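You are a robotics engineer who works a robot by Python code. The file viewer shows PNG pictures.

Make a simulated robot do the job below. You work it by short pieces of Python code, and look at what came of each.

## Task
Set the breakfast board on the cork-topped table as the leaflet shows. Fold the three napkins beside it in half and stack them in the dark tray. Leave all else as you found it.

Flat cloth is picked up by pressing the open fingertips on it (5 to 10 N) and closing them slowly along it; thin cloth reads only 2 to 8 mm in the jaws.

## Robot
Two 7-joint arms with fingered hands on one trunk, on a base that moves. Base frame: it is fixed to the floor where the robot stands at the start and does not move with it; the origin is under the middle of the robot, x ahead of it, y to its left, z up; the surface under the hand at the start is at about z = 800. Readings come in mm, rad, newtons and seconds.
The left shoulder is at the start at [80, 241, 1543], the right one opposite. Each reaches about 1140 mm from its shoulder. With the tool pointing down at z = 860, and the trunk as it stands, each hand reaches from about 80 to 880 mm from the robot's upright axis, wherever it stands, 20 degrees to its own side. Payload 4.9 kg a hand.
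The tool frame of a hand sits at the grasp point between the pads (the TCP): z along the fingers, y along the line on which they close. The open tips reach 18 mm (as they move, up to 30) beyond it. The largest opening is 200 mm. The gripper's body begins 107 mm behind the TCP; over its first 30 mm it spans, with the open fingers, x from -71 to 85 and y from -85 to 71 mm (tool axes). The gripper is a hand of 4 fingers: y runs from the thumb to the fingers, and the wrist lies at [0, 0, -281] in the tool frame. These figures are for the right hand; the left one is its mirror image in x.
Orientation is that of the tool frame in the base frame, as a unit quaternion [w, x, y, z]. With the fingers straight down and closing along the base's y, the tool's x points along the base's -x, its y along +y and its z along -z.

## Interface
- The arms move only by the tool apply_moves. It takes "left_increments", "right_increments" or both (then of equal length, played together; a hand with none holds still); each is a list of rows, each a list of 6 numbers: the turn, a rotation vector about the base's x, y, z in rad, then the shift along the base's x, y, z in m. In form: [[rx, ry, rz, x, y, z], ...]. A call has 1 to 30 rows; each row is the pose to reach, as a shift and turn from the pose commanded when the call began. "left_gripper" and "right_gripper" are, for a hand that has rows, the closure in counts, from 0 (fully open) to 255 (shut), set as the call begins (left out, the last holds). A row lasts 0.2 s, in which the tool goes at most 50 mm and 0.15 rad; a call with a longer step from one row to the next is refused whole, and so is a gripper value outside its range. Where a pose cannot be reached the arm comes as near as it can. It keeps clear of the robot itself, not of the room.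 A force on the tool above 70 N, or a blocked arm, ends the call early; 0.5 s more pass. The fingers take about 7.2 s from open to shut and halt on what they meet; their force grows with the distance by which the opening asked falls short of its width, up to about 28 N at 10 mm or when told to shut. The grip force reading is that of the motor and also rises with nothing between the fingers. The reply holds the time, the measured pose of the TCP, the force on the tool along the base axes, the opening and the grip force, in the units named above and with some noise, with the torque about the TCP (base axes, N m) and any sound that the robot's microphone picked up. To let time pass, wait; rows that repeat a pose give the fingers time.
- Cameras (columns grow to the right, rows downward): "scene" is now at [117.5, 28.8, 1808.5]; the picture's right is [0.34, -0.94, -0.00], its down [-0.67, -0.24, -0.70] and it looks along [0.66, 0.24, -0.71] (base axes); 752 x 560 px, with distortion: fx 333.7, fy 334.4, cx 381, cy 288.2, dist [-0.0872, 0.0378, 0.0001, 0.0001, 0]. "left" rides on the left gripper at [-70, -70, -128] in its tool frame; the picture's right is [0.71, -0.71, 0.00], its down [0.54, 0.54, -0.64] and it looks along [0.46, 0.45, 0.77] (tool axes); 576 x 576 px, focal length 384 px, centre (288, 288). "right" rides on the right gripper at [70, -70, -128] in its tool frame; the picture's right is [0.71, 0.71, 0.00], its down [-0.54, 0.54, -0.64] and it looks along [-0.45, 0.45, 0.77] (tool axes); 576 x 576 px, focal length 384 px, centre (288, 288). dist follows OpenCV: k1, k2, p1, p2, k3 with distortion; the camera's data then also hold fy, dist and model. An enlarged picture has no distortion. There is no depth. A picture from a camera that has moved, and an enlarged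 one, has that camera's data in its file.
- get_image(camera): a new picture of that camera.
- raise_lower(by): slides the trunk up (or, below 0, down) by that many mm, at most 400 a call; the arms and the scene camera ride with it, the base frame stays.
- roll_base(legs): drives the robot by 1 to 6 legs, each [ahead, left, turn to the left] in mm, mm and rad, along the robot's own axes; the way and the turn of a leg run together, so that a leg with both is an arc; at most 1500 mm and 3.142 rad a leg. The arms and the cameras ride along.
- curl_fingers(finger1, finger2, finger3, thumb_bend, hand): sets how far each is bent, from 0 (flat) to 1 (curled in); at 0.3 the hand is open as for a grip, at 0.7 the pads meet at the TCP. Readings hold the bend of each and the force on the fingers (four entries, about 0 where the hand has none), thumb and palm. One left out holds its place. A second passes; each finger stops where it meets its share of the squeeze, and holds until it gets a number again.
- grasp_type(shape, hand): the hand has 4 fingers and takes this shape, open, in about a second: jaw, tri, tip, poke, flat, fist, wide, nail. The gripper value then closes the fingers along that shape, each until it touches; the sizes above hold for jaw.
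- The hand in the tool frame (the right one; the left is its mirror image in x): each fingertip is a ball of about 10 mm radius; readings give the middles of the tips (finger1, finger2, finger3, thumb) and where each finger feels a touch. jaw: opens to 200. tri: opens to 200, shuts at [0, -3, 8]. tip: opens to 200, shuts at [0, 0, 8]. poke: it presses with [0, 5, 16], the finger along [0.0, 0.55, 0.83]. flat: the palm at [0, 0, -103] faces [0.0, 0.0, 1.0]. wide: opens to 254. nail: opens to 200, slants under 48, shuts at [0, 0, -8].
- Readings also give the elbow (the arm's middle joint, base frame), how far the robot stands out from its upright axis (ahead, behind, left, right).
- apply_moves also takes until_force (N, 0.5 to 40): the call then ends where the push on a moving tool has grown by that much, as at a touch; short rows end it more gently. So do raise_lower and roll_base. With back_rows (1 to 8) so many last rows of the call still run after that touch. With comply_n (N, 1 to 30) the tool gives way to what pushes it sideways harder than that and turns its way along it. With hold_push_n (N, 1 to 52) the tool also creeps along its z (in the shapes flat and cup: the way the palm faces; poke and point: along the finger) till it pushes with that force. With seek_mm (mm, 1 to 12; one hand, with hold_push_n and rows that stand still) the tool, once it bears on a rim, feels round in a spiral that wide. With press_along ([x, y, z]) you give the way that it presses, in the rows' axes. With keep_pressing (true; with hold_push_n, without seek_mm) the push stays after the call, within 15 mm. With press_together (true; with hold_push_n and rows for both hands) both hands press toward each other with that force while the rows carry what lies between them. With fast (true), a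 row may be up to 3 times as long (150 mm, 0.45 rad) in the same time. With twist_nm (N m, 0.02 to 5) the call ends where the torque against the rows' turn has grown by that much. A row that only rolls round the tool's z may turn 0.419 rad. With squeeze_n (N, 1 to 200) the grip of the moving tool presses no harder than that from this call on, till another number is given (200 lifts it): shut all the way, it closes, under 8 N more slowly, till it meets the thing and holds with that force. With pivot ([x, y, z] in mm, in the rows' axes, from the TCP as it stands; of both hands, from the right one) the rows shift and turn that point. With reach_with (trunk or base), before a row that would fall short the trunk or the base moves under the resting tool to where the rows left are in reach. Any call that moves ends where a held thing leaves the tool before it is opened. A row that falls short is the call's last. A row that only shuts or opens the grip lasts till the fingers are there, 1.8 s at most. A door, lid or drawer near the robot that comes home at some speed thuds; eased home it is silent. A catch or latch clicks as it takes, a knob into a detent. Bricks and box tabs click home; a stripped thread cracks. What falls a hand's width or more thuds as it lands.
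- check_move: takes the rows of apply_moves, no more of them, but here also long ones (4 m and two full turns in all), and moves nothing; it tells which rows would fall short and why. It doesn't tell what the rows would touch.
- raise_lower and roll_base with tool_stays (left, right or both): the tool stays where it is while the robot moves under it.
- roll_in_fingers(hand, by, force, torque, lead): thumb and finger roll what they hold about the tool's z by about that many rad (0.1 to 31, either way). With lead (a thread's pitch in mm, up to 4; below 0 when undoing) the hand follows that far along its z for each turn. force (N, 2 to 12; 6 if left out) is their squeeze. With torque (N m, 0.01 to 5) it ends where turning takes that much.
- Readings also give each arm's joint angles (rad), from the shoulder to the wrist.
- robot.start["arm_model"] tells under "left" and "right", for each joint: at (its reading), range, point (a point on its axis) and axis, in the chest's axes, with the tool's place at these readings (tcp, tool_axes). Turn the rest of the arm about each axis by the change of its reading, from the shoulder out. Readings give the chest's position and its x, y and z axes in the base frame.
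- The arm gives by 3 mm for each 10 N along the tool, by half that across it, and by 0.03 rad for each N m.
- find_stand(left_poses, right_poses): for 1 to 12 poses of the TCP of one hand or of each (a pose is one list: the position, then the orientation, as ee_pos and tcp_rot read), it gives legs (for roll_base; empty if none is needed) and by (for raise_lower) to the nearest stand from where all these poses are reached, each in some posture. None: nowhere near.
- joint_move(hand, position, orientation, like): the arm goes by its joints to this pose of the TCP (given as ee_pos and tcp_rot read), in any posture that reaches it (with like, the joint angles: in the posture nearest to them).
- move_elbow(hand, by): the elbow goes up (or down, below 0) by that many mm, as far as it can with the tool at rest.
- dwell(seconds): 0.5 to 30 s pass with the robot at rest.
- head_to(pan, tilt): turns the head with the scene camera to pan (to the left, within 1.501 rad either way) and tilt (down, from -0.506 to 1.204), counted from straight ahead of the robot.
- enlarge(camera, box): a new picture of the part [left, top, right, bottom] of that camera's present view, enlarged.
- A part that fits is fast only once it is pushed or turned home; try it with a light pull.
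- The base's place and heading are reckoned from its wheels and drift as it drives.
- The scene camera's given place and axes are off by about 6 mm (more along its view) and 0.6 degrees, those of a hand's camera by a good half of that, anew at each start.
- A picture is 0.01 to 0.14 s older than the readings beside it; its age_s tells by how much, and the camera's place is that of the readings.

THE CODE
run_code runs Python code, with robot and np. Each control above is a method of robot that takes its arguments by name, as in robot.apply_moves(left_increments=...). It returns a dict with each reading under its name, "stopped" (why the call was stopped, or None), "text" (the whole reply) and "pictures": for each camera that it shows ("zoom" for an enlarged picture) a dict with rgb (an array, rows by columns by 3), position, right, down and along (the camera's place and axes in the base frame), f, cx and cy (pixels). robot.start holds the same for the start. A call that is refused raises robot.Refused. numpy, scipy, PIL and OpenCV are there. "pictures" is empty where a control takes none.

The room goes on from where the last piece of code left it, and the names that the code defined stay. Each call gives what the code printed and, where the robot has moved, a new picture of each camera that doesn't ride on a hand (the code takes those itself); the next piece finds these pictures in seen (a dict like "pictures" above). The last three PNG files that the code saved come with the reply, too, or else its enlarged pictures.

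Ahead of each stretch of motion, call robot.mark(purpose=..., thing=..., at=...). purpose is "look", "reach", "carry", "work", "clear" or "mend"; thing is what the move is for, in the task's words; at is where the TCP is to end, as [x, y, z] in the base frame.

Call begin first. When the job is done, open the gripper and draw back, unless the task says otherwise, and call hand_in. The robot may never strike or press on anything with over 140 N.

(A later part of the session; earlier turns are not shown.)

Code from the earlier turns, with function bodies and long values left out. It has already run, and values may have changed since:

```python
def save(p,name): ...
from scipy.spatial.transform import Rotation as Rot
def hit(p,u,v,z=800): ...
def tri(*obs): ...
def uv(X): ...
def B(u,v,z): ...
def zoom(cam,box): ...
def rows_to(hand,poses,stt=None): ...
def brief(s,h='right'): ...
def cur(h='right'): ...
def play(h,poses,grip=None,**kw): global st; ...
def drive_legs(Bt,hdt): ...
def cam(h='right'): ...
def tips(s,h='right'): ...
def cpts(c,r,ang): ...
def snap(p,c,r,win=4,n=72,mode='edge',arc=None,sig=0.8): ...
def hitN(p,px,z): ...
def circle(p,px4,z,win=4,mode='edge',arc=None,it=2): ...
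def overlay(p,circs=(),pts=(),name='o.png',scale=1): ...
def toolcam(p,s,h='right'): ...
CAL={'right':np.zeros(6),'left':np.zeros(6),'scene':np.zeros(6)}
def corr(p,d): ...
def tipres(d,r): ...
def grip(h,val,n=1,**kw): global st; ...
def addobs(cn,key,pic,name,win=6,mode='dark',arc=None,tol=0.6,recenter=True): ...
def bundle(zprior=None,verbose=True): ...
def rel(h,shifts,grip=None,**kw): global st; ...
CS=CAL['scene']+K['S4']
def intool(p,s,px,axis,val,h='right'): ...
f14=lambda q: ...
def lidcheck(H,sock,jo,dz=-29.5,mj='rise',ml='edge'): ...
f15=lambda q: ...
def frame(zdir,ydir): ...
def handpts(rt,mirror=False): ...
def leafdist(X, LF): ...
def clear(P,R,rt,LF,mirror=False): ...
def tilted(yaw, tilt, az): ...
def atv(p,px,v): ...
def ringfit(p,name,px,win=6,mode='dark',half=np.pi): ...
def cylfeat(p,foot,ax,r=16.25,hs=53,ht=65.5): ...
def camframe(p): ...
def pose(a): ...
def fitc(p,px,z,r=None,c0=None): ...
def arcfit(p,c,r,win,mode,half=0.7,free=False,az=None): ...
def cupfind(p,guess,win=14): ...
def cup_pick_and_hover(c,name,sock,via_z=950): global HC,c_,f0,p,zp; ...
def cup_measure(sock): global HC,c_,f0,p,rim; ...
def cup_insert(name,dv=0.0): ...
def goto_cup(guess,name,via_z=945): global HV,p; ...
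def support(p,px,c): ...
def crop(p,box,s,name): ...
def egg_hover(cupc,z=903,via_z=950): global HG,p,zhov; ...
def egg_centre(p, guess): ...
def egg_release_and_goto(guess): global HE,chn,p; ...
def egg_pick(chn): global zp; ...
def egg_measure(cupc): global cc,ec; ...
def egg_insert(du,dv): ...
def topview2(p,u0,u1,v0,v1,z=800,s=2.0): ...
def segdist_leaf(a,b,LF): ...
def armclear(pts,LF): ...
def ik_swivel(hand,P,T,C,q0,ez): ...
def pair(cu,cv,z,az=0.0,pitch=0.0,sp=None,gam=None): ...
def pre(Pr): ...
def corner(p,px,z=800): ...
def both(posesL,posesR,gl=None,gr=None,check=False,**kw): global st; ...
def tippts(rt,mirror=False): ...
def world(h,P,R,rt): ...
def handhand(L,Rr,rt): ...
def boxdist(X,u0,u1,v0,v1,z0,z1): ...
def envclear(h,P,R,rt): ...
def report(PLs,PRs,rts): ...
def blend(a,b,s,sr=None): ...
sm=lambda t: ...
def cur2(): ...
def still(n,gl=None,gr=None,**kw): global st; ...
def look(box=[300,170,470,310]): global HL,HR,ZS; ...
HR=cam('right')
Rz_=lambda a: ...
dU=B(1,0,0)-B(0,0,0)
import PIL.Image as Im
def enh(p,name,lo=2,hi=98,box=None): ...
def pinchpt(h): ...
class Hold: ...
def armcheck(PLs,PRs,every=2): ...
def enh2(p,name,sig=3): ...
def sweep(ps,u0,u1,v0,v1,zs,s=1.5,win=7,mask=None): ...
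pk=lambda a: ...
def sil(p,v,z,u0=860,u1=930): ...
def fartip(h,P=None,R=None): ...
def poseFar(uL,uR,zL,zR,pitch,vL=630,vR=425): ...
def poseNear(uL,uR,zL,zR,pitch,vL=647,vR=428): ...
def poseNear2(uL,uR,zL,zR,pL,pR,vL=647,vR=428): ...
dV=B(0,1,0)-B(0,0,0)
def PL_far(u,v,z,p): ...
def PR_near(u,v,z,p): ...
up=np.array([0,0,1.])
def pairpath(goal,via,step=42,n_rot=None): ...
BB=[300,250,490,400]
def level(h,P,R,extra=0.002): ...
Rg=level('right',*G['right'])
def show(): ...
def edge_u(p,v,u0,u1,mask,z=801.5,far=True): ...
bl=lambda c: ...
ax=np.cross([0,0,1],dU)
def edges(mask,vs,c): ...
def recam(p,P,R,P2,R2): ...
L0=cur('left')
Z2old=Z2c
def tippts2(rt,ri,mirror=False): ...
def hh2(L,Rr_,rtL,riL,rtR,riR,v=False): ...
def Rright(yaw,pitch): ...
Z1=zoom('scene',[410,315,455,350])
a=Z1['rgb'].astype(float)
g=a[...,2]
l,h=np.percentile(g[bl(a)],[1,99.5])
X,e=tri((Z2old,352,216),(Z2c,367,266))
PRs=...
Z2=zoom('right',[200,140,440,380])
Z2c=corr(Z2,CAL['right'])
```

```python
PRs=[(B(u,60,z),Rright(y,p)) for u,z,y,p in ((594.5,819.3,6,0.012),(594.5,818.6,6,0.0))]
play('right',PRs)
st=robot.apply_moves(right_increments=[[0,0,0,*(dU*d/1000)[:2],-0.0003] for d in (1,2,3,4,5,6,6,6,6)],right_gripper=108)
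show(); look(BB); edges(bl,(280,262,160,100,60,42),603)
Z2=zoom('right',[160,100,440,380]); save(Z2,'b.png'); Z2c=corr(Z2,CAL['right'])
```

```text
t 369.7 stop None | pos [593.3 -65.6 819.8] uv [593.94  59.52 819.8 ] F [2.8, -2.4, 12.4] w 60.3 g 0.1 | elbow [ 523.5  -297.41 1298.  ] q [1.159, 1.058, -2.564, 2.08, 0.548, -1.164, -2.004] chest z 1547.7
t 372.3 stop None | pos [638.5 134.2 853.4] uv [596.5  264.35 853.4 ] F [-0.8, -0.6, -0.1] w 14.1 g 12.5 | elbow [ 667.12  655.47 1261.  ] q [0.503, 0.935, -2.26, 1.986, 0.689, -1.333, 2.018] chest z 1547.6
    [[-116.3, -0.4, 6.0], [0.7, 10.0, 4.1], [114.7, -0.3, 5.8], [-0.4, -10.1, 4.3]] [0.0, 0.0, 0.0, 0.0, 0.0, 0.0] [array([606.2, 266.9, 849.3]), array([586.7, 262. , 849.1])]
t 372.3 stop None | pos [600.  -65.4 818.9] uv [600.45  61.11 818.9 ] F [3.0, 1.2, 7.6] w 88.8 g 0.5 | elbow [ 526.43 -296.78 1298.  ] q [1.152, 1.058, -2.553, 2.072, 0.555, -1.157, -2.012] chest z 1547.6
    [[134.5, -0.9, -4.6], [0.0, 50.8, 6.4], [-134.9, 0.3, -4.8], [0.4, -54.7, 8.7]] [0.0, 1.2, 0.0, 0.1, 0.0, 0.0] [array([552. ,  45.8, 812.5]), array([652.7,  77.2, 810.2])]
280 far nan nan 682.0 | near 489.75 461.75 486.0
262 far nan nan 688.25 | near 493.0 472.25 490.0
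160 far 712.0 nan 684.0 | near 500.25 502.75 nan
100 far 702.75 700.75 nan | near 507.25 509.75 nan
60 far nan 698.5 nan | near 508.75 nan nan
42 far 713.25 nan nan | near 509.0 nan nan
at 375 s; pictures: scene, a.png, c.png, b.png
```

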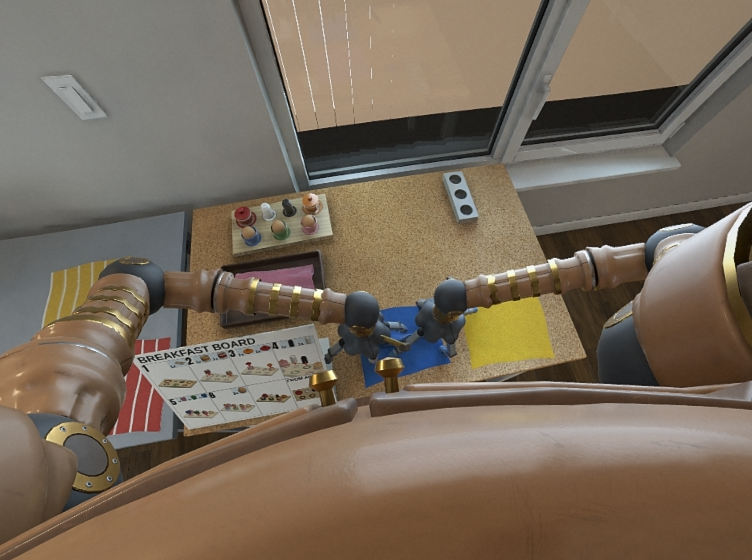

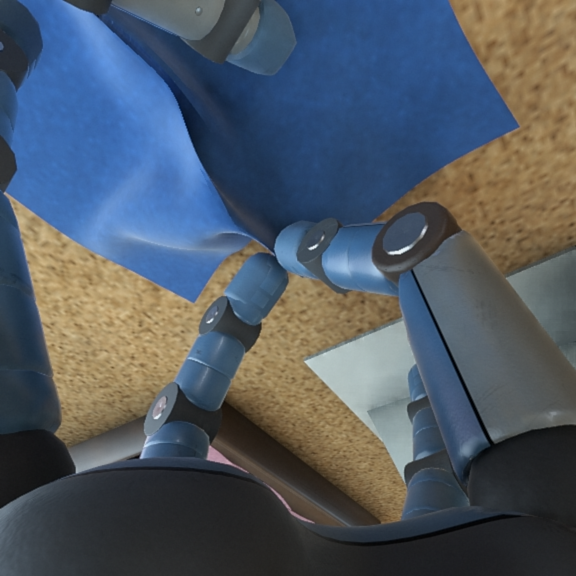

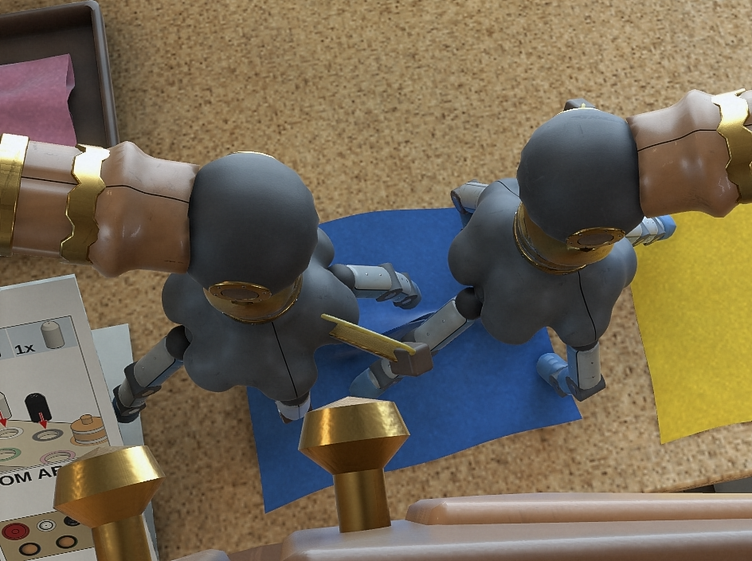

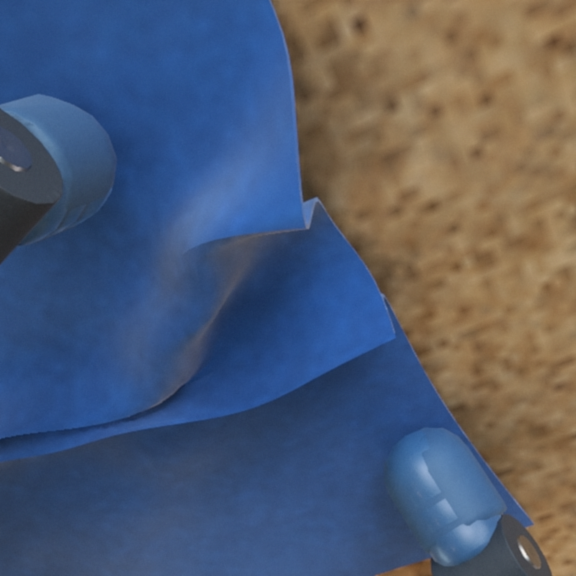

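```python
st=robot.apply_moves(right_increments=[[0,0,0,*(dU*d/1000)[:2],z/1000] for d,z in ((0,0.8),(0,1.2),(0,1.4),(0,1.4),(0,1.4),(0,1.4),(0,1.4),(0,1.4),(0,1.4),(0,1.4))],right_gripper=80)
show(); look(BB); edges(bl,(280,262,160,100,60,42),603)
Z2=zoom('right',[160,100,440,380]); save(Z2,'b.png'); Z2c=corr(Z2,CAL['right'])
```

```text
t 381.3 stop None | pos [638.5 134.1 853.4] uv [596.52 264.26 853.4 ] F [-0.7, -0.5, -0.1] w 14.1 g 12.3 | elbow [ 667.12  655.47 1261.  ] q [0.503, 0.935, -2.26, 1.986, 0.689, -1.333, 2.018] chest z 1547.5
    [[-116.3, -0.4, 6.0], [-1.6, 11.2, 5.5], [114.7, -0.3, 5.8], [-0.6, -9.0, 3.9]] [0.0, 0.0, 0.1, 0.0, 0.1, 0.0] [array([607.8, 264.8, 847.9]), array([587.8, 261.9, 849.5])]
t 381.3 stop None | pos [599.9 -66.1 819.2] uv [600.5   60.41 819.2 ] F [2.6, 2.0, 3.6] w 97.7 g 1.0 | elbow [ 527.2  -295.59 1299.  ] q [1.15, 1.059, -2.555, 2.073, 0.552, -1.162, -2.007] chest z 1547.5
    [[143.4, -0.3, -9.6], [0.1, 56.9, 8.0], [-142.6, -0.2, -9.4], [0.2, -59.7, 7.3]] [0.0, 1.5, 0.0, 0.0, 0.0, 0.0] [array([546.3,  43.1, 811.2]), array([657.5,  78.2, 811.9])]
280 far nan nan 681.5 | near 491.5 483.75 488.25
262 far nan nan 688.5 | near 494.75 465.25 491.25
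160 far 713.75 nan 683.75 | near 496.5 499.0 nan
100 far 707.25 704.25 nan | near 501.75 504.0 nan
60 far nan nan nan | near 502.5 nan nan
42 far 713.25 nan nan | near 502.75 nan nan
at 384 s; pictures: scene, a.png, c.png, b.png
```

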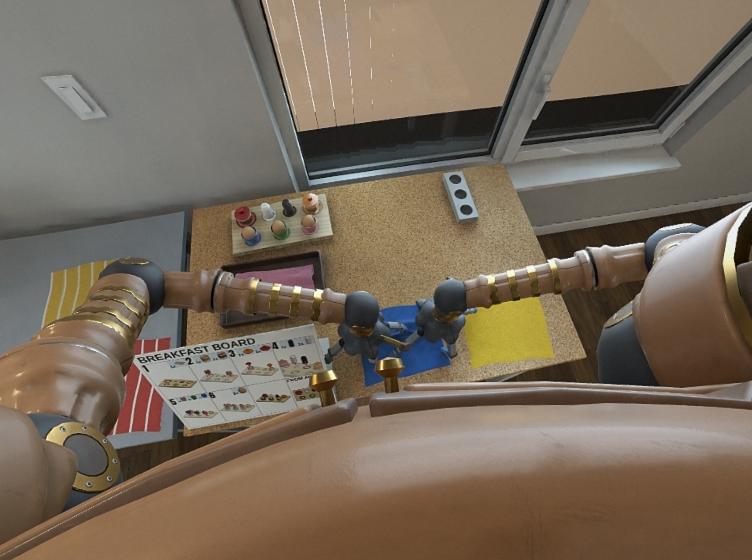

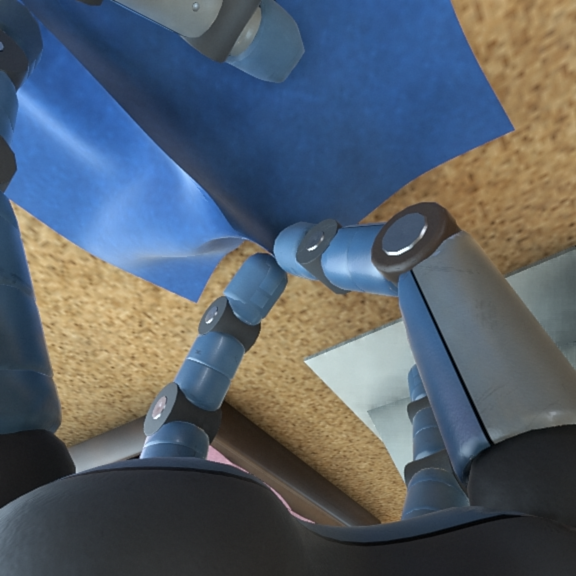

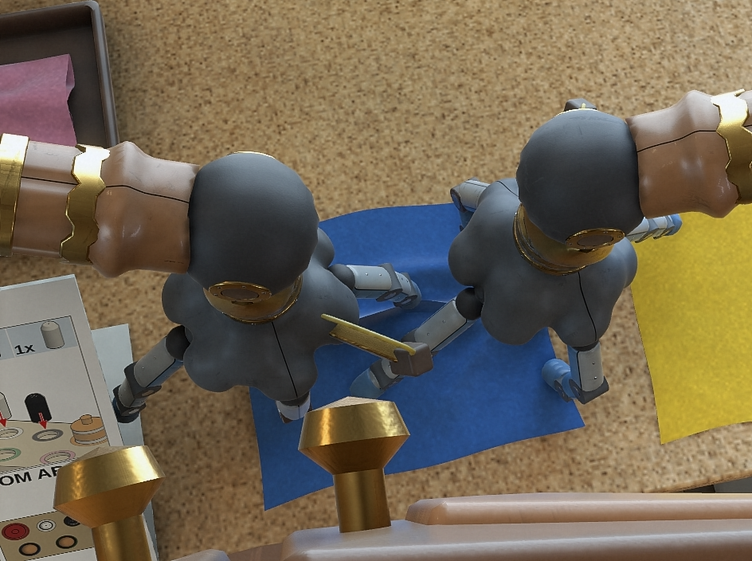

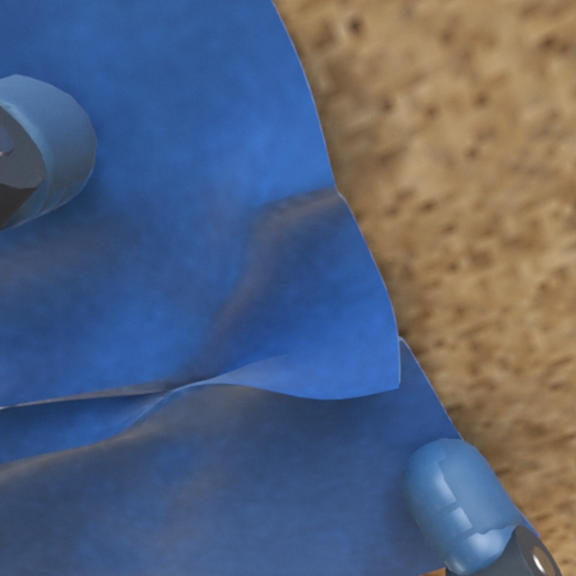

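```python
fs=(0.2,0.5,0.8,1,1,1,1,1)
rl=[[0,0,0,*(dV*(-2*f)/1000)[:2],-0.020*f] for f in fs]
rr=[[0,0,np.radians(-3)*f,*(dV*(6*f)/1000)[:2],0] for f in fs]
L0=cur('left'); R0=cur('right')
print(hh2((L0[0]-dV*2-up*20,L0[1]),(R0[0]+dV*6,Rright(3,0)),10,116,78,145,True))
st=robot.apply_moves(left_increments=rl,right_increments=rr,right_gripper=80)
show(); look(BB); edges(bl,(280,262,160,100,60,42),603)
Z2=zoom('right',[160,100,440,380]); save(Z2,'b.png'); Z2c=corr(Z2,CAL['right'])
```

```text
(np.float64(10.7), array([-96.,   0., -48.]), array([-97.,   0., -65.]))
t 388.6 stop None | pos [637.9 132.3 833.9] uv [596.31 262.37 833.9 ] F [-0.7, -0.4, -0.2] w 14.1 g 12.3 | elbow [ 661.99  650.28 1253.  ] q [0.497, 0.911, -2.272, 1.939, 0.674, -1.307, 2.004] chest z 1547.5
    [[-116.3, -0.4, 6.0], [-1.6, 11.2, 5.5], [114.7, -0.3, 5.8], [-0.6, -9.0, 3.9]] [0.1, 0.0, 0.0, 0.0, 0.0, 0.0] [array([607.6, 262.9, 828.4]), array([587.6, 260. , 830. ])]
t 388.6 stop None | pos [600.4 -61.5 819.2] uv [600.03  65.01 819.2 ] F [1.3, -2.1, 4.7] w 96.9 g 0.1 | elbow [ 522.66 -293.49 1292.  ] q [1.159, 1.042, -2.546, 2.072, 0.553, -1.178, -1.97] chest z 1547.5
    [[143.4, 0.2, -11.0], [1.4, 57.0, 8.2], [-142.2, 0.6, -8.9], [0.0, -58.2, 8.0]] [0.0, 1.2, 0.0, 0.0, 0.0, 0.0] [array([545.2,  49.4, 811.2]), array([656.4,  79.5, 811. ])]
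280 far nan nan 682.0 | near 491.25 472.75 488.0
262 far nan nan 688.5 | near 494.5 489.5 491.25
160 far 714.75 nan 668.25 | near 497.0 498.75 nan
100 far 706.25 703.75 nan | near 500.75 503.0 nan
60 far nan nan nan | near 501.5 nan nan
42 far nan nan nan | near 502.75 509.0 nan
at 391 s; pictures: scene, a.png, c.png, b.png
```

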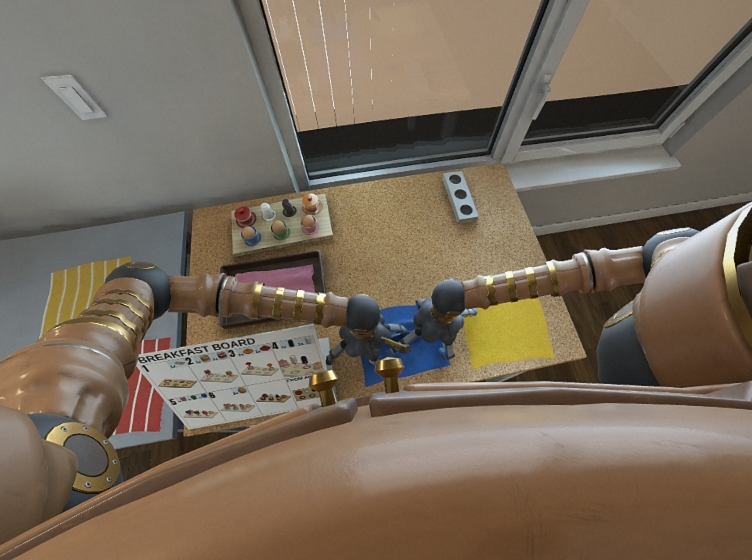

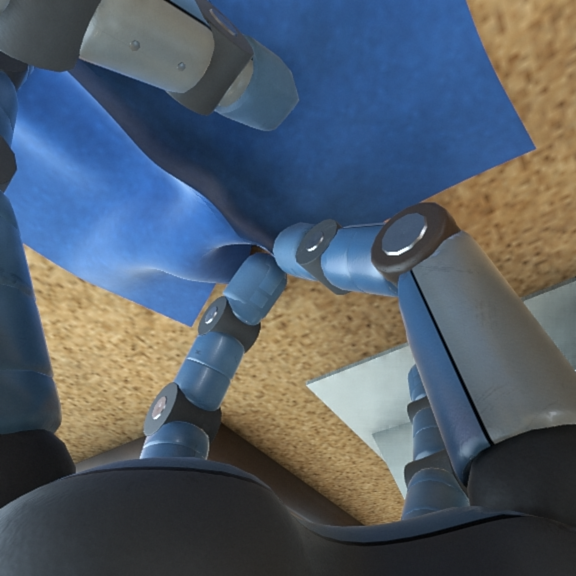

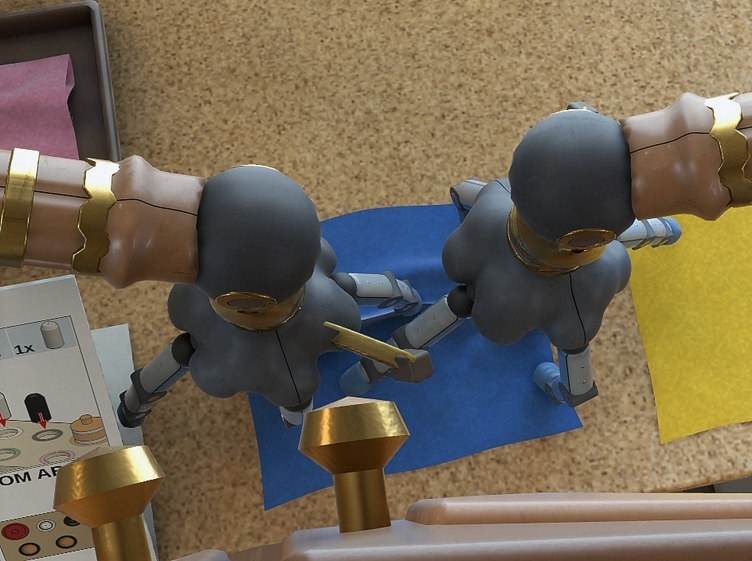

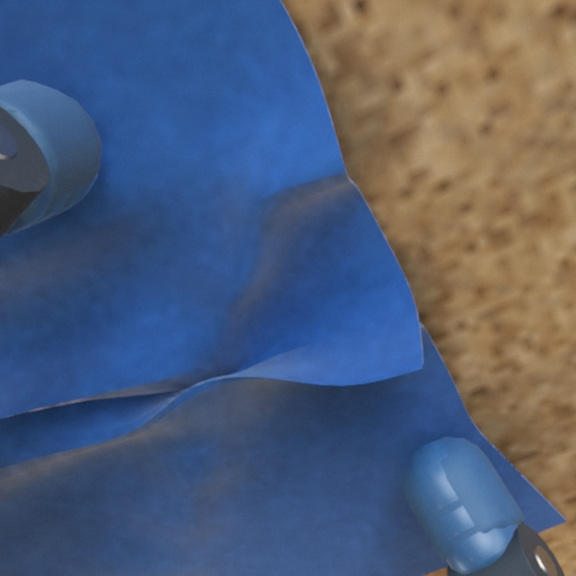

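```python
R0=cur('right'); tn=np.array(st['right_fingertips'][1])
Pn=R0[0]+R0[1]@tn; print(uv(Pn))
def nearpose(u,v,z,yaw,p):
    R=Rright(yaw,p); return (B(u,v,z)-R@tn,R)
PRs=[nearpose(*w) for w in ((545,49.5,811.0,3,-0.02),(544,50,810.9,3,-0.04),(539,51,810.9,3,-0.04),(532,52,810.9,3,-0.04),(525,53,810.9,3,-0.04),(521,54,810.9,3,-0.04))]
play('right',PRs,grip=130)
show(); look(BB); edges(bl,(280,262,160,100,60,42),603)
Z2=zoom('right',[160,100,440,380]); save(Z2,'b.png'); Z2c=corr(Z2,CAL['right'])
```

```text
[545.16  49.41 811.16]
t 395.3 stop None | pos [591.8 -57.  820.8] uv [590.68  67.62 820.8 ] F [0.9, -0.4, 3.6] w 98.0 g 0.0 | elbow [ 427.89 -290.18 1245.  ] q [1.415, 0.911, -2.56, 2.101, 0.435, -1.297, -2.171] chest z 1546.8
t 395.3 stop None | pos [637.7 132.  833.7] uv [596.17 262.03 833.7 ] F [0.3, -0.4, -0.5] w 14.1 g 11.7 | elbow [ 661.01  650.08 1252.  ] q [0.497, 0.911, -2.271, 1.937, 0.675, -1.307, 2.004] chest z 1546.8
    [[-116.3, -0.4, 6.0], [-1.6, 11.2, 5.5], [114.7, -0.3, 5.8], [-0.6, -9.0, 3.9]] [0.0, 0.0, 0.0, 0.0, 0.0, 0.0] [array([607.5, 262.6, 828.2]), array([587.5, 259.7, 829.8])]
t 395.3 stop None | pos [591.8 -57.  820.8] uv [590.68  67.62 820.8 ] F [0.9, -0.4, 3.6] w 98.0 g 0.0 | elbow [ 427.89 -290.18 1245.  ] q [1.415, 0.911, -2.56, 2.101, 0.435, -1.297, -2.171] chest z 1546.8
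    [[144.3, -0.6, -10.5], [0.1, 58.0, 8.2], [-146.4, 0.6, -13.2], [0.7, -58.2, 7.9]] [0.0, 3.0, 0.1, 0.1, 0.0, 0.0] [array([534.9,  52.9, 810.9]), array([647.4,  81.6, 814.6])]
280 far nan nan 682.0 | near 491.0 475.75 488.25
262 far nan nan 689.25 | near 494.25 518.75 491.5
160 far 715.25 nan 668.75 | near 495.5 496.5 nan
100 far 707.75 704.75 nan | near 496.0 498.5 nan
60 far nan nan nan | near 492.5 nan nan
42 far 707.25 nan nan | near 492.0 495.0 nan
at 398 s; pictures: scene, a.png, c.png, b.png
```

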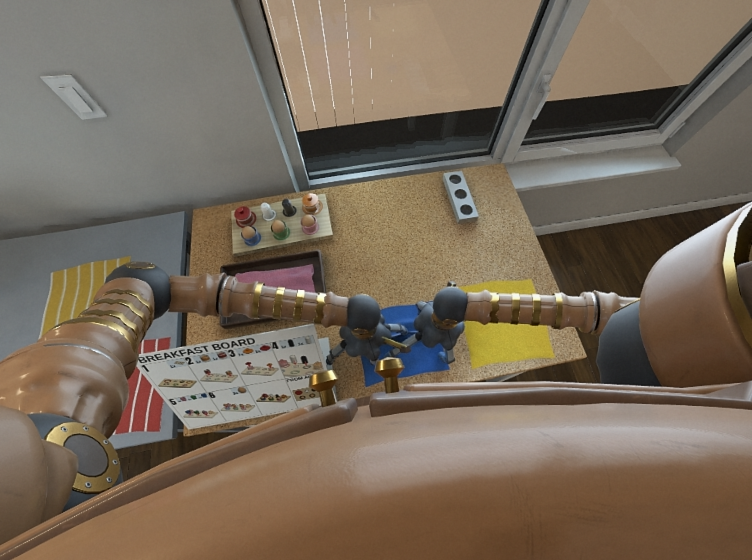

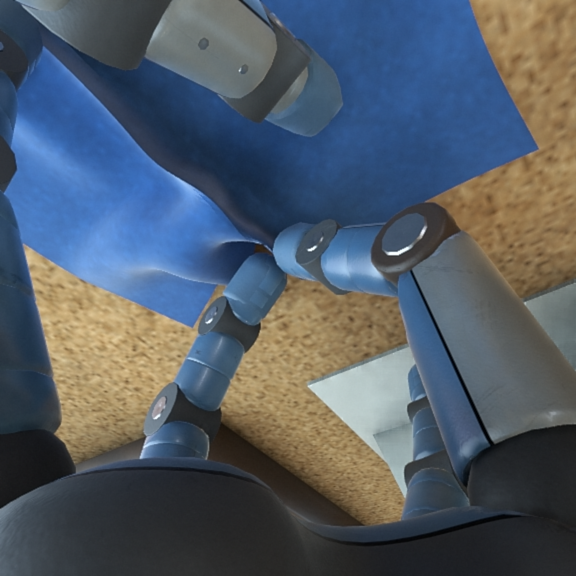

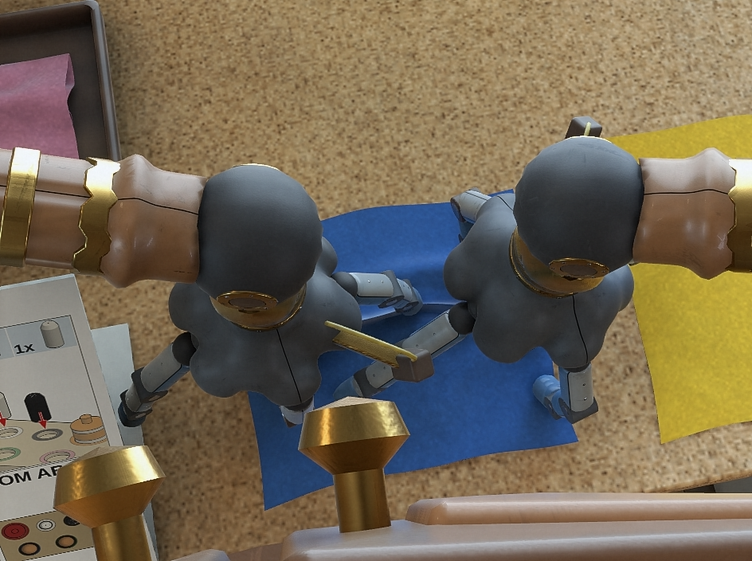

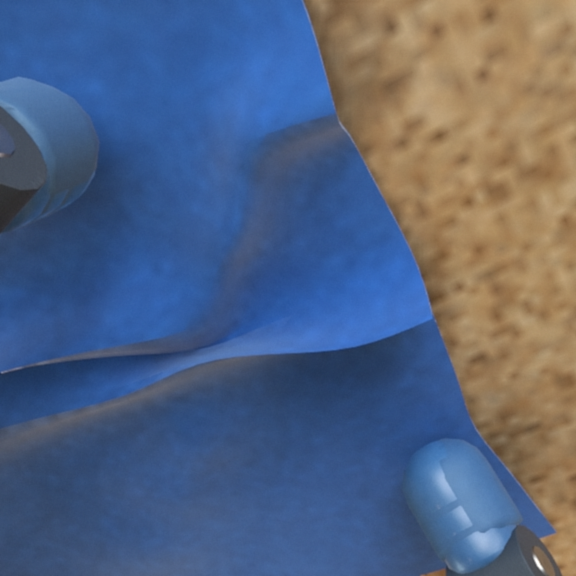

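```python
for z in (805,812,820,828): print(z,[uv(hit(Z2c,*px,z)).round()[:2].tolist() for px in ((430,320),(330,350),(220,355),(100,355),(0,372),(0,430),(340,122))])
for px in ((553,532),(470,420),(305,0)): print(px,uv(hit(Z2c,*px,801.5)).round())
Z1=zoom('scene',[390,305,455,355]); save(Z1,'a.png'); Z1c=corr(Z1,CS)
Hr=corr(HR,CAL['right']); save(HR,'b.png')
a=Z2['rgb'].astype(float); g=a[...,2]; l,h=np.percentile(g[bl(a)],[1,99.5]); Im.fromarray((np.clip((g-l)/(h-l),0,1)*255).astype(np.uint8)).save('c.png')
```

```text
805 [[575.0, 40.0], [579.0, 62.0], [590.0, 83.0], [603.0, 106.0], [611.0, 129.0], [598.0, 141.0], [622.0, 37.0]]
812 [[580.0, 39.0], [584.0, 60.0], [594.0, 80.0], [606.0, 102.0], [614.0, 123.0], [601.0, 135.0], [625.0, 36.0]]
820 [[585.0, 38.0], [589.0, 58.0], [599.0, 77.0], [610.0, 97.0], [617.0, 117.0], [605.0, 128.0], [628.0, 35.0]]
828 [[591.0, 37.0], [594.0, 55.0], [603.0, 73.0], [614.0, 92.0], [621.0, 111.0], [610.0, 121.0], [630.0, 34.0]]
(553, 532) [494.  39. 802.]
(470, 420) [542.  44. 802.]
(305, 0) [642.  33. 802.]
at 401 s; pictures: a.png, b.png, c.png
```

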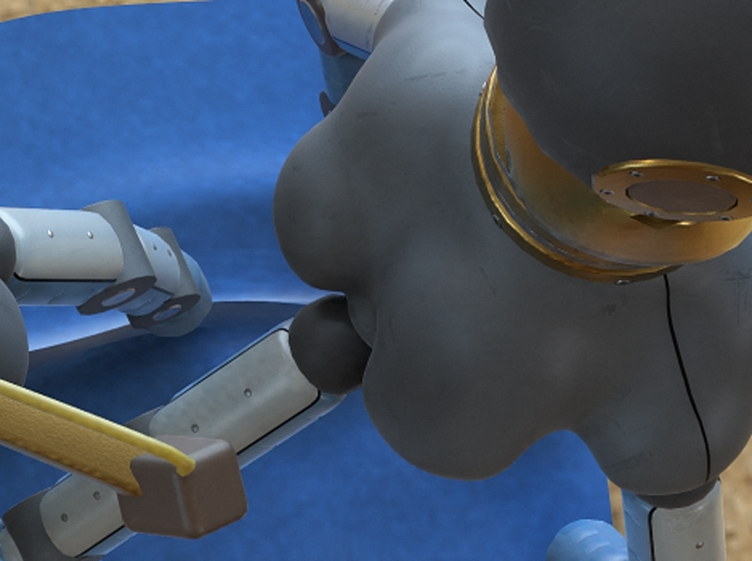

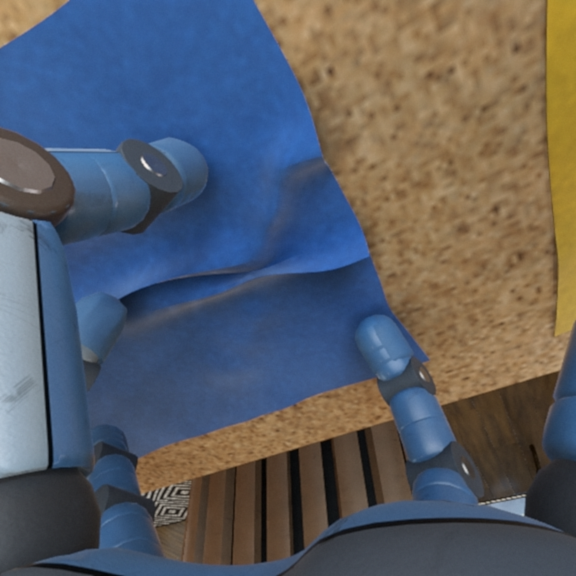

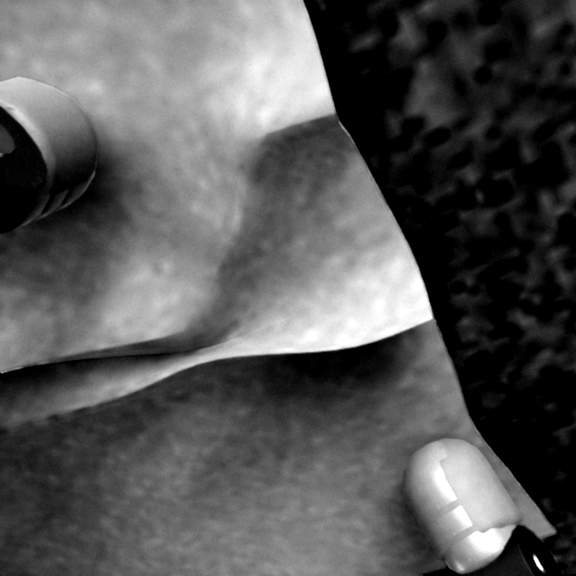

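```python
L0=cur('left')
PRs=[(B(u,v,z),Rright(y,p)) for u,v,z,y,p in ((591,67.6,823.5,3,-0.035),(593,68,824.5,3.5,-0.02),(597,69,824,4,-0.005),(600,70,823,4,0),(600,70,822,4,0))]
PRs+=[PRs[-1]]*6
print([round(hh2(L0,b,10,116,40,145)) for b in PRs[:5]], hh2(L0,PRs[-1],10,116,10,116,True))
robot.mark(purpose='reach',thing='blue napkin',at=[float(x) for x in B(600,70,820.5)])
play('right',PRs,grip=212)
show(); look(BB); edges(bl,(280,262,160,100,70,42),603)
Z2=zoom('right',[200,140,420,360]); save(Z2,'b.png'); Z2c=corr(Z2,CAL['right'])
```

```text
[22, 19, 15, 12, 12] (np.float64(11.5), array([-96.,   0., -48.]), array([-90.,   0., -60.]))
t 403.9 stop None | pos [601.7 -56.  821.3] uv [600.15  70.66 821.3 ] F [-0.5, -0.1, 0.4] w 30.3 g 0.8 | elbow [ 435.86 -284.39 1242.  ] q [1.393, 0.897, -2.522, 2.08, 0.476, -1.318, -2.199] chest z 1547.4
t 403.9 stop None | pos [637.9 131.8 833.5] uv [596.41 261.88 833.5 ] F [-0.2, -0.1, -0.5] w 14.1 g 11.9 | elbow [ 661.01  650.08 1252.  ] q [0.496, 0.911, -2.271, 1.936, 0.674, -1.307, 2.004] chest z 1547.4
    [[-116.3, -0.4, 6.0], [0.4, 11.0, 4.4], [114.7, -0.3, 5.8], [-0.6, -9.0, 3.9]] [0.0, 0.0, 0.0, 0.1, 0.1, 0.0] [array([607.1, 264.4, 829.1]), array([587.7, 259.6, 829.6])]
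t 403.9 stop None | pos [601.7 -56.  821.3] uv [600.15  70.66 821.3 ] F [-0.5, -0.1, 0.4] w 30.3 g 0.8 | elbow [ 435.86 -284.39 1242.  ] q [1.393, 0.897, -2.522, 2.08, 0.476, -1.318, -2.199] chest z 1547.4
    [[131.9, 0.2, -1.5], [-0.5, 21.7, 6.8], [-131.0, 0.0, -2.2], [-0.3, -22.8, 7.3]] [0.0, 0.0, 0.0, 0.0, 0.0, 0.0] [array([579.1,  65.5, 814.3]), array([622.2,  76.8, 814.2])]
280 far nan nan 659.75 | near 491.25 473.25 488.0
262 far nan nan 699.25 | near 494.5 495.5 491.5
160 far 702.75 nan 668.0 | near 494.75 495.75 nan
100 far 688.75 686.75 nan | near 496.0 497.75 nan
70 far nan 678.25 nan | near 493.25 nan nan
42 far nan 673.75 nan | near 490.75 493.75 nan
at 406 s; pictures: scene, a.png, c.png, b.png
```

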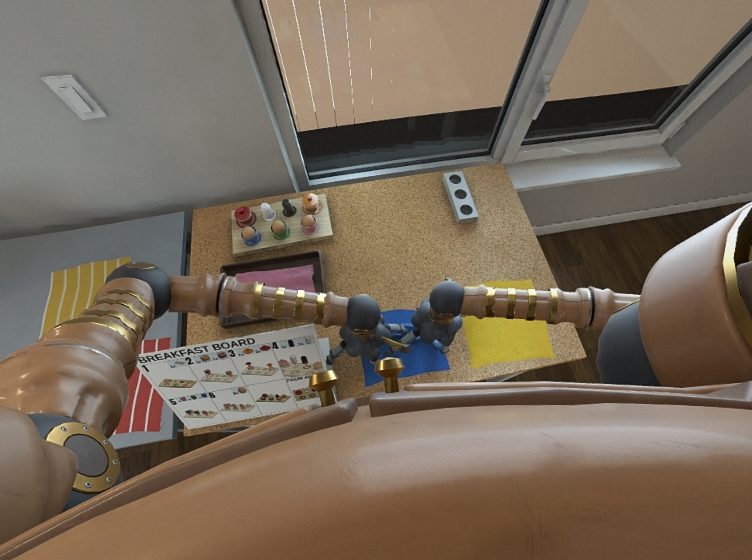

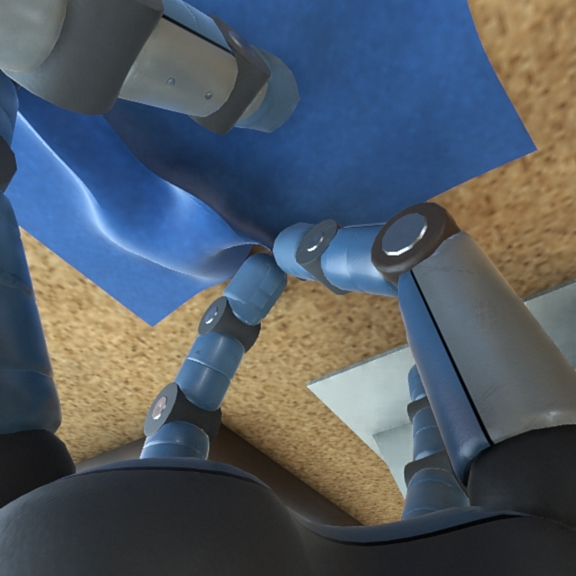

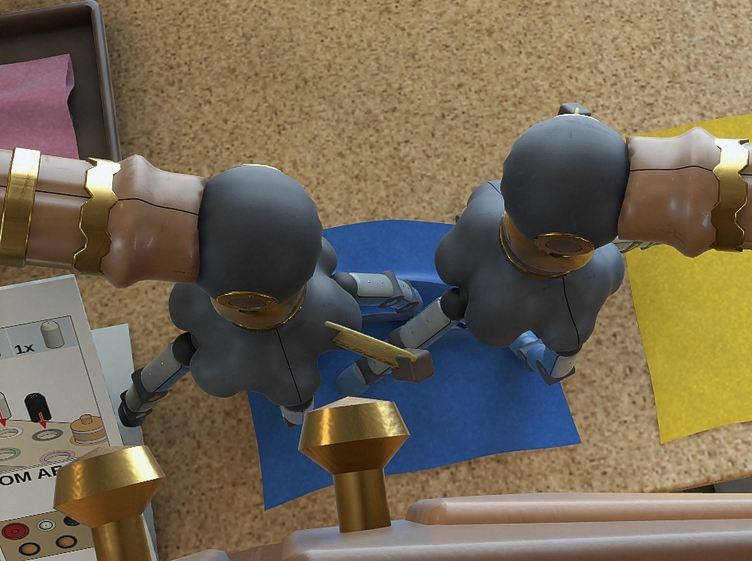

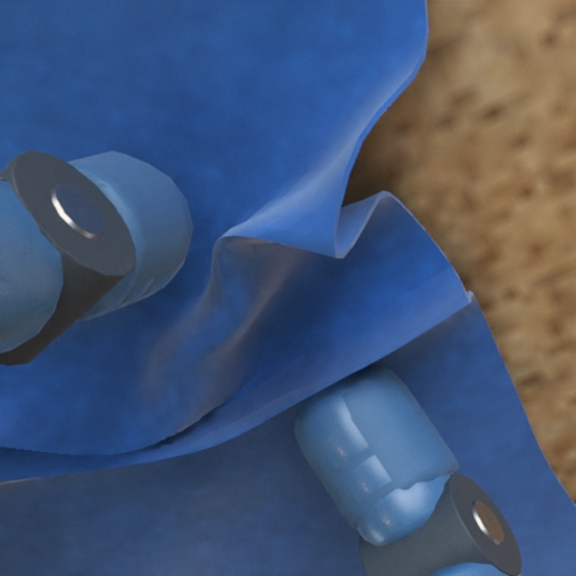

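```python
PRs=[(B(u,v,z),Rright(y,p)) for u,v,z,y,p in ((600,70.5,820.9,4,0.03),(600,70.5,821.0,4,0.035),(600,70.5,821.2,4,0.035))]
PRs+=[(B(600,70.5,821.5),Rright(4,0.035))]*6
robot.mark(purpose='mend',thing='blue napkin',at=[float(x) for x in B(600,70,821.5)])
play('right',PRs,grip=143)
show(); look(BB); edges(bl,(280,262,160,100,70,42),603)
Z2=zoom('right',[160,100,440,380]); save(Z2,'b.png'); Z2c=corr(Z2,CAL['right'])
```

```text
t 408.4 stop None | pos [601.2 -56.7 821.6] uv [599.81  69.87 821.6 ] F [-0.2, -0.1, -0.5] w 88.1 g 0.0 | elbow [ 443.89 -283.7  1243.  ] q [1.37, 0.899, -2.492, 2.063, 0.545, -1.328, -2.229] chest z 1547.4
t 408.4 stop None | pos [637.9 131.8 833.5] uv [596.41 261.88 833.5 ] F [-0.2, -0.1, -0.6] w 14.1 g 12.1 | elbow [ 661.01  650.08 1252.  ] q [0.496, 0.911, -2.271, 1.936, 0.674, -1.307, 2.004] chest z 1547.4
    [[-116.3, -0.4, 6.0], [0.4, 11.0, 4.4], [114.7, -0.3, 5.8], [-0.6, -9.0, 3.9]] [0.0, 0.1, 0.1, 0.1, 0.1, 0.0] [array([607.1, 264.4, 829.1]), array([587.7, 259.6, 829.6])]
t 408.4 stop None | pos [601.2 -56.7 821.6] uv [599.81  69.87 821.6 ] F [-0.2, -0.1, -0.5] w 88.1 g 0.0 | elbow [ 443.89 -283.7  1243.  ] q [1.37, 0.899, -2.492, 2.063, 0.545, -1.328, -2.229] chest z 1547.4
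    [[146.1, -0.3, -13.2], [1.2, 52.9, 7.7], [-145.7, 0.2, -13.0], [-0.3, -54.1, 7.9]] [0.0, 0.0, 0.0, 0.0, 0.1, 0.0] [array([548.9,  54.6, 815.8]), array([651.5,  84.6, 811.7])]
280 far nan nan 659.75 | near 491.25 486.25 488.0
262 far nan nan 699.25 | near 494.5 497.0 491.5
160 far 716.5 nan 668.0 | near 494.75 495.75 nan
100 far 707.25 704.5 nan | near 496.0 498.25 nan
70 far nan 700.0 nan | near 493.25 nan nan
42 far nan nan nan | near 490.75 493.5 nan
at 411 s; pictures: scene, a.png, c.png, b.png
```

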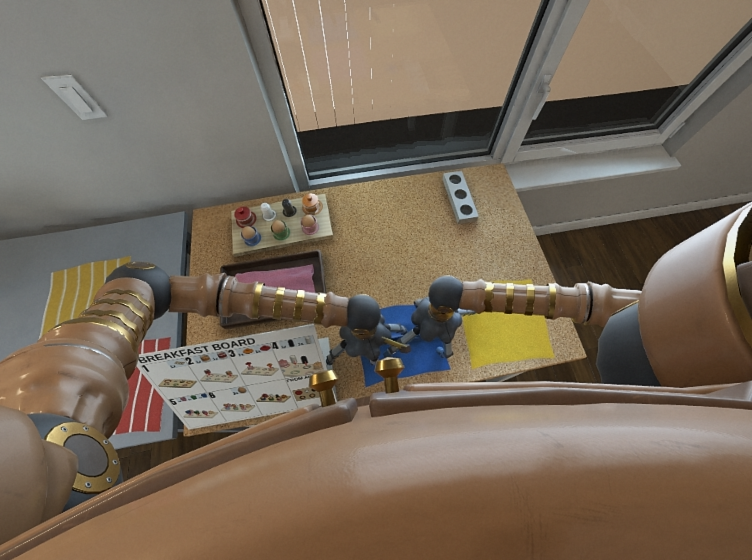

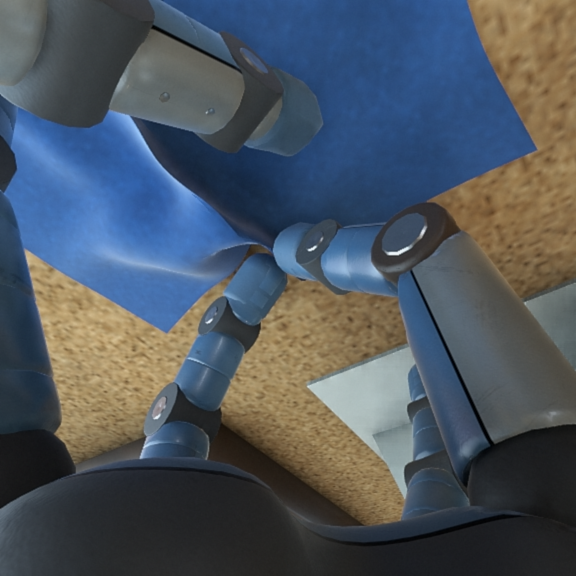

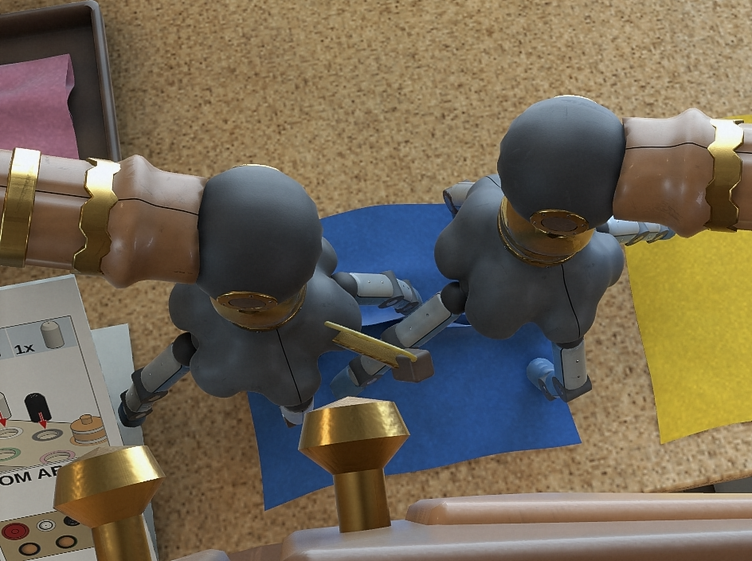

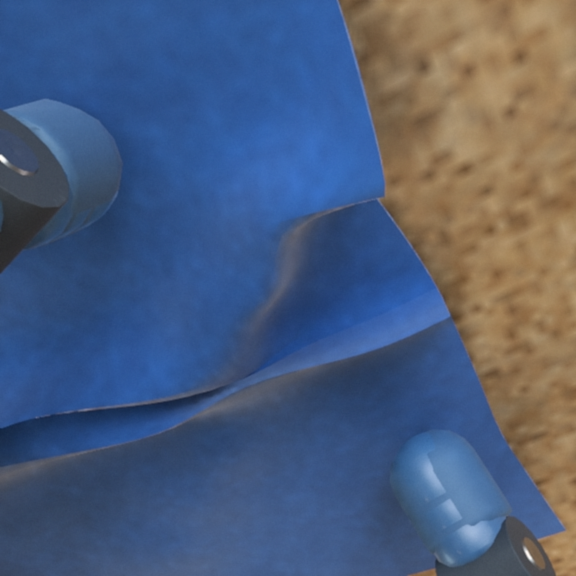

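```python
PRs=[(B(u,v,z),Rright(y,p)) for u,v,z,y,p in ((600,70,820.6,4,0.012),(600,70,819.9,4,0.0))]
play('right',PRs); show()
st=robot.apply_moves(right_increments=[[0,0,0,*((dU*d+dV*d*0.7)/1000)[:2],0] for d in (0.5,1,1.5,2,2.5,3,3,3,3,3)],right_gripper=74)
show(); look(BB); edges(bl,(280,262,160,100,70,42),603)
Z2=zoom('right',[140,80,460,400]); save(Z2,'b.png'); Z2c=corr(Z2,CAL['right'])
```

```text
t 411.2 stop None | pos [601.6 -56.  820.1] uv [600.06  70.64 820.1 ] F [0.3, -0.6, 0.0] w 88.4 g 0.0 | elbow [ 435.65 -283.41 1241.  ] q [1.393, 0.894, -2.513, 2.072, 0.492, -1.318, -2.211] chest z 1547.7
t 411.2 stop None | pos [637.5 131.8 833.5] uv [596.02 261.8  833.5 ] F [0.0, 0.0, -0.5] w 14.1 g 11.8 | elbow [ 661.01  650.08 1252.  ] q [0.496, 0.911, -2.271, 1.936, 0.674, -1.306, 2.004] chest z 1547.7
    [[-116.3, -0.4, 6.0], [0.4, 11.0, 4.4], [114.7, -0.3, 5.8], [-0.6, -9.0, 3.9]] [0.1, 0.0, 0.0, 0.1, 0.0, 0.1] [array([606.7, 264.3, 829.1]), array([587.3, 259.5, 829.6])]
t 411.2 stop None | pos [601.6 -56.  820.1] uv [600.06  70.64 820.1 ] F [0.3, -0.6, 0.0] w 88.4 g 0.0 | elbow [ 435.65 -283.41 1241.  ] q [1.393, 0.894, -2.513, 2.072, 0.492, -1.318, -2.211] chest z 1547.7
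    [[146.1, -0.3, -13.2], [0.4, 53.9, 9.0], [-145.7, 0.2, -13.0], [-0.3, -54.1, 7.9]] [0.0, 0.1, 0.0, 0.1, 0.0, 0.0] [array([548.1,  56.3, 811.3]), array([652.2,  85. , 812. ])]
t 414.2 stop None | pos [637.9 131.8 833.5] uv [596.41 261.88 833.5 ] F [0.1, 0.1, -0.4] w 14.1 g 11.6 | elbow [ 661.01  650.08 1252.  ] q [0.496, 0.911, -2.271, 1.936, 0.674, -1.306, 2.004] chest z 1547.7
    [[-116.3, -0.4, 6.0], [0.4, 11.0, 4.4], [114.7, -0.3, 5.8], [-0.6, -9.0, 3.9]] [0.0, 0.1, 0.0, 0.0, 0.0, 0.0] [array([607.1, 264.4, 829.1]), array([587.7, 259.6, 829.6])]
t 414.2 stop None | pos [604.8 -55.  819.8] uv [602.98  72.28 819.8 ] F [-0.1, 0.0, -0.2] w 142.8 g 0.0 | elbow [ 437.4  -282.02 1240.  ] q [1.386, 0.89, -2.506, 2.066, 0.496, -1.321, -2.213] chest z 1547.7
    [[146.1, -0.3, -13.2], [0.4, 80.9, 8.1], [-145.7, 0.2, -13.0], [0.5, -81.1, 8.1]] [0.0, 0.0, 0.1, 0.0, 0.1, 0.0] [array([524.9,  50.9, 811.9]), array([681.4,  92.8, 811.5])]
280 far nan nan 695.75 | near 490.5 490.0 487.75
262 far nan nan 698.5 | near 493.75 507.25 491.0
160 far 716.5 674.75 668.0 | near 493.25 494.5 nan
100 far 706.25 705.0 nan | near 490.5 494.0 nan
70 far nan 700.5 nan | near 487.0 490.5 nan
42 far nan nan nan | near 483.75 487.5 nan
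at 417 s; pictures: scene, a.png, c.png, b.png
```

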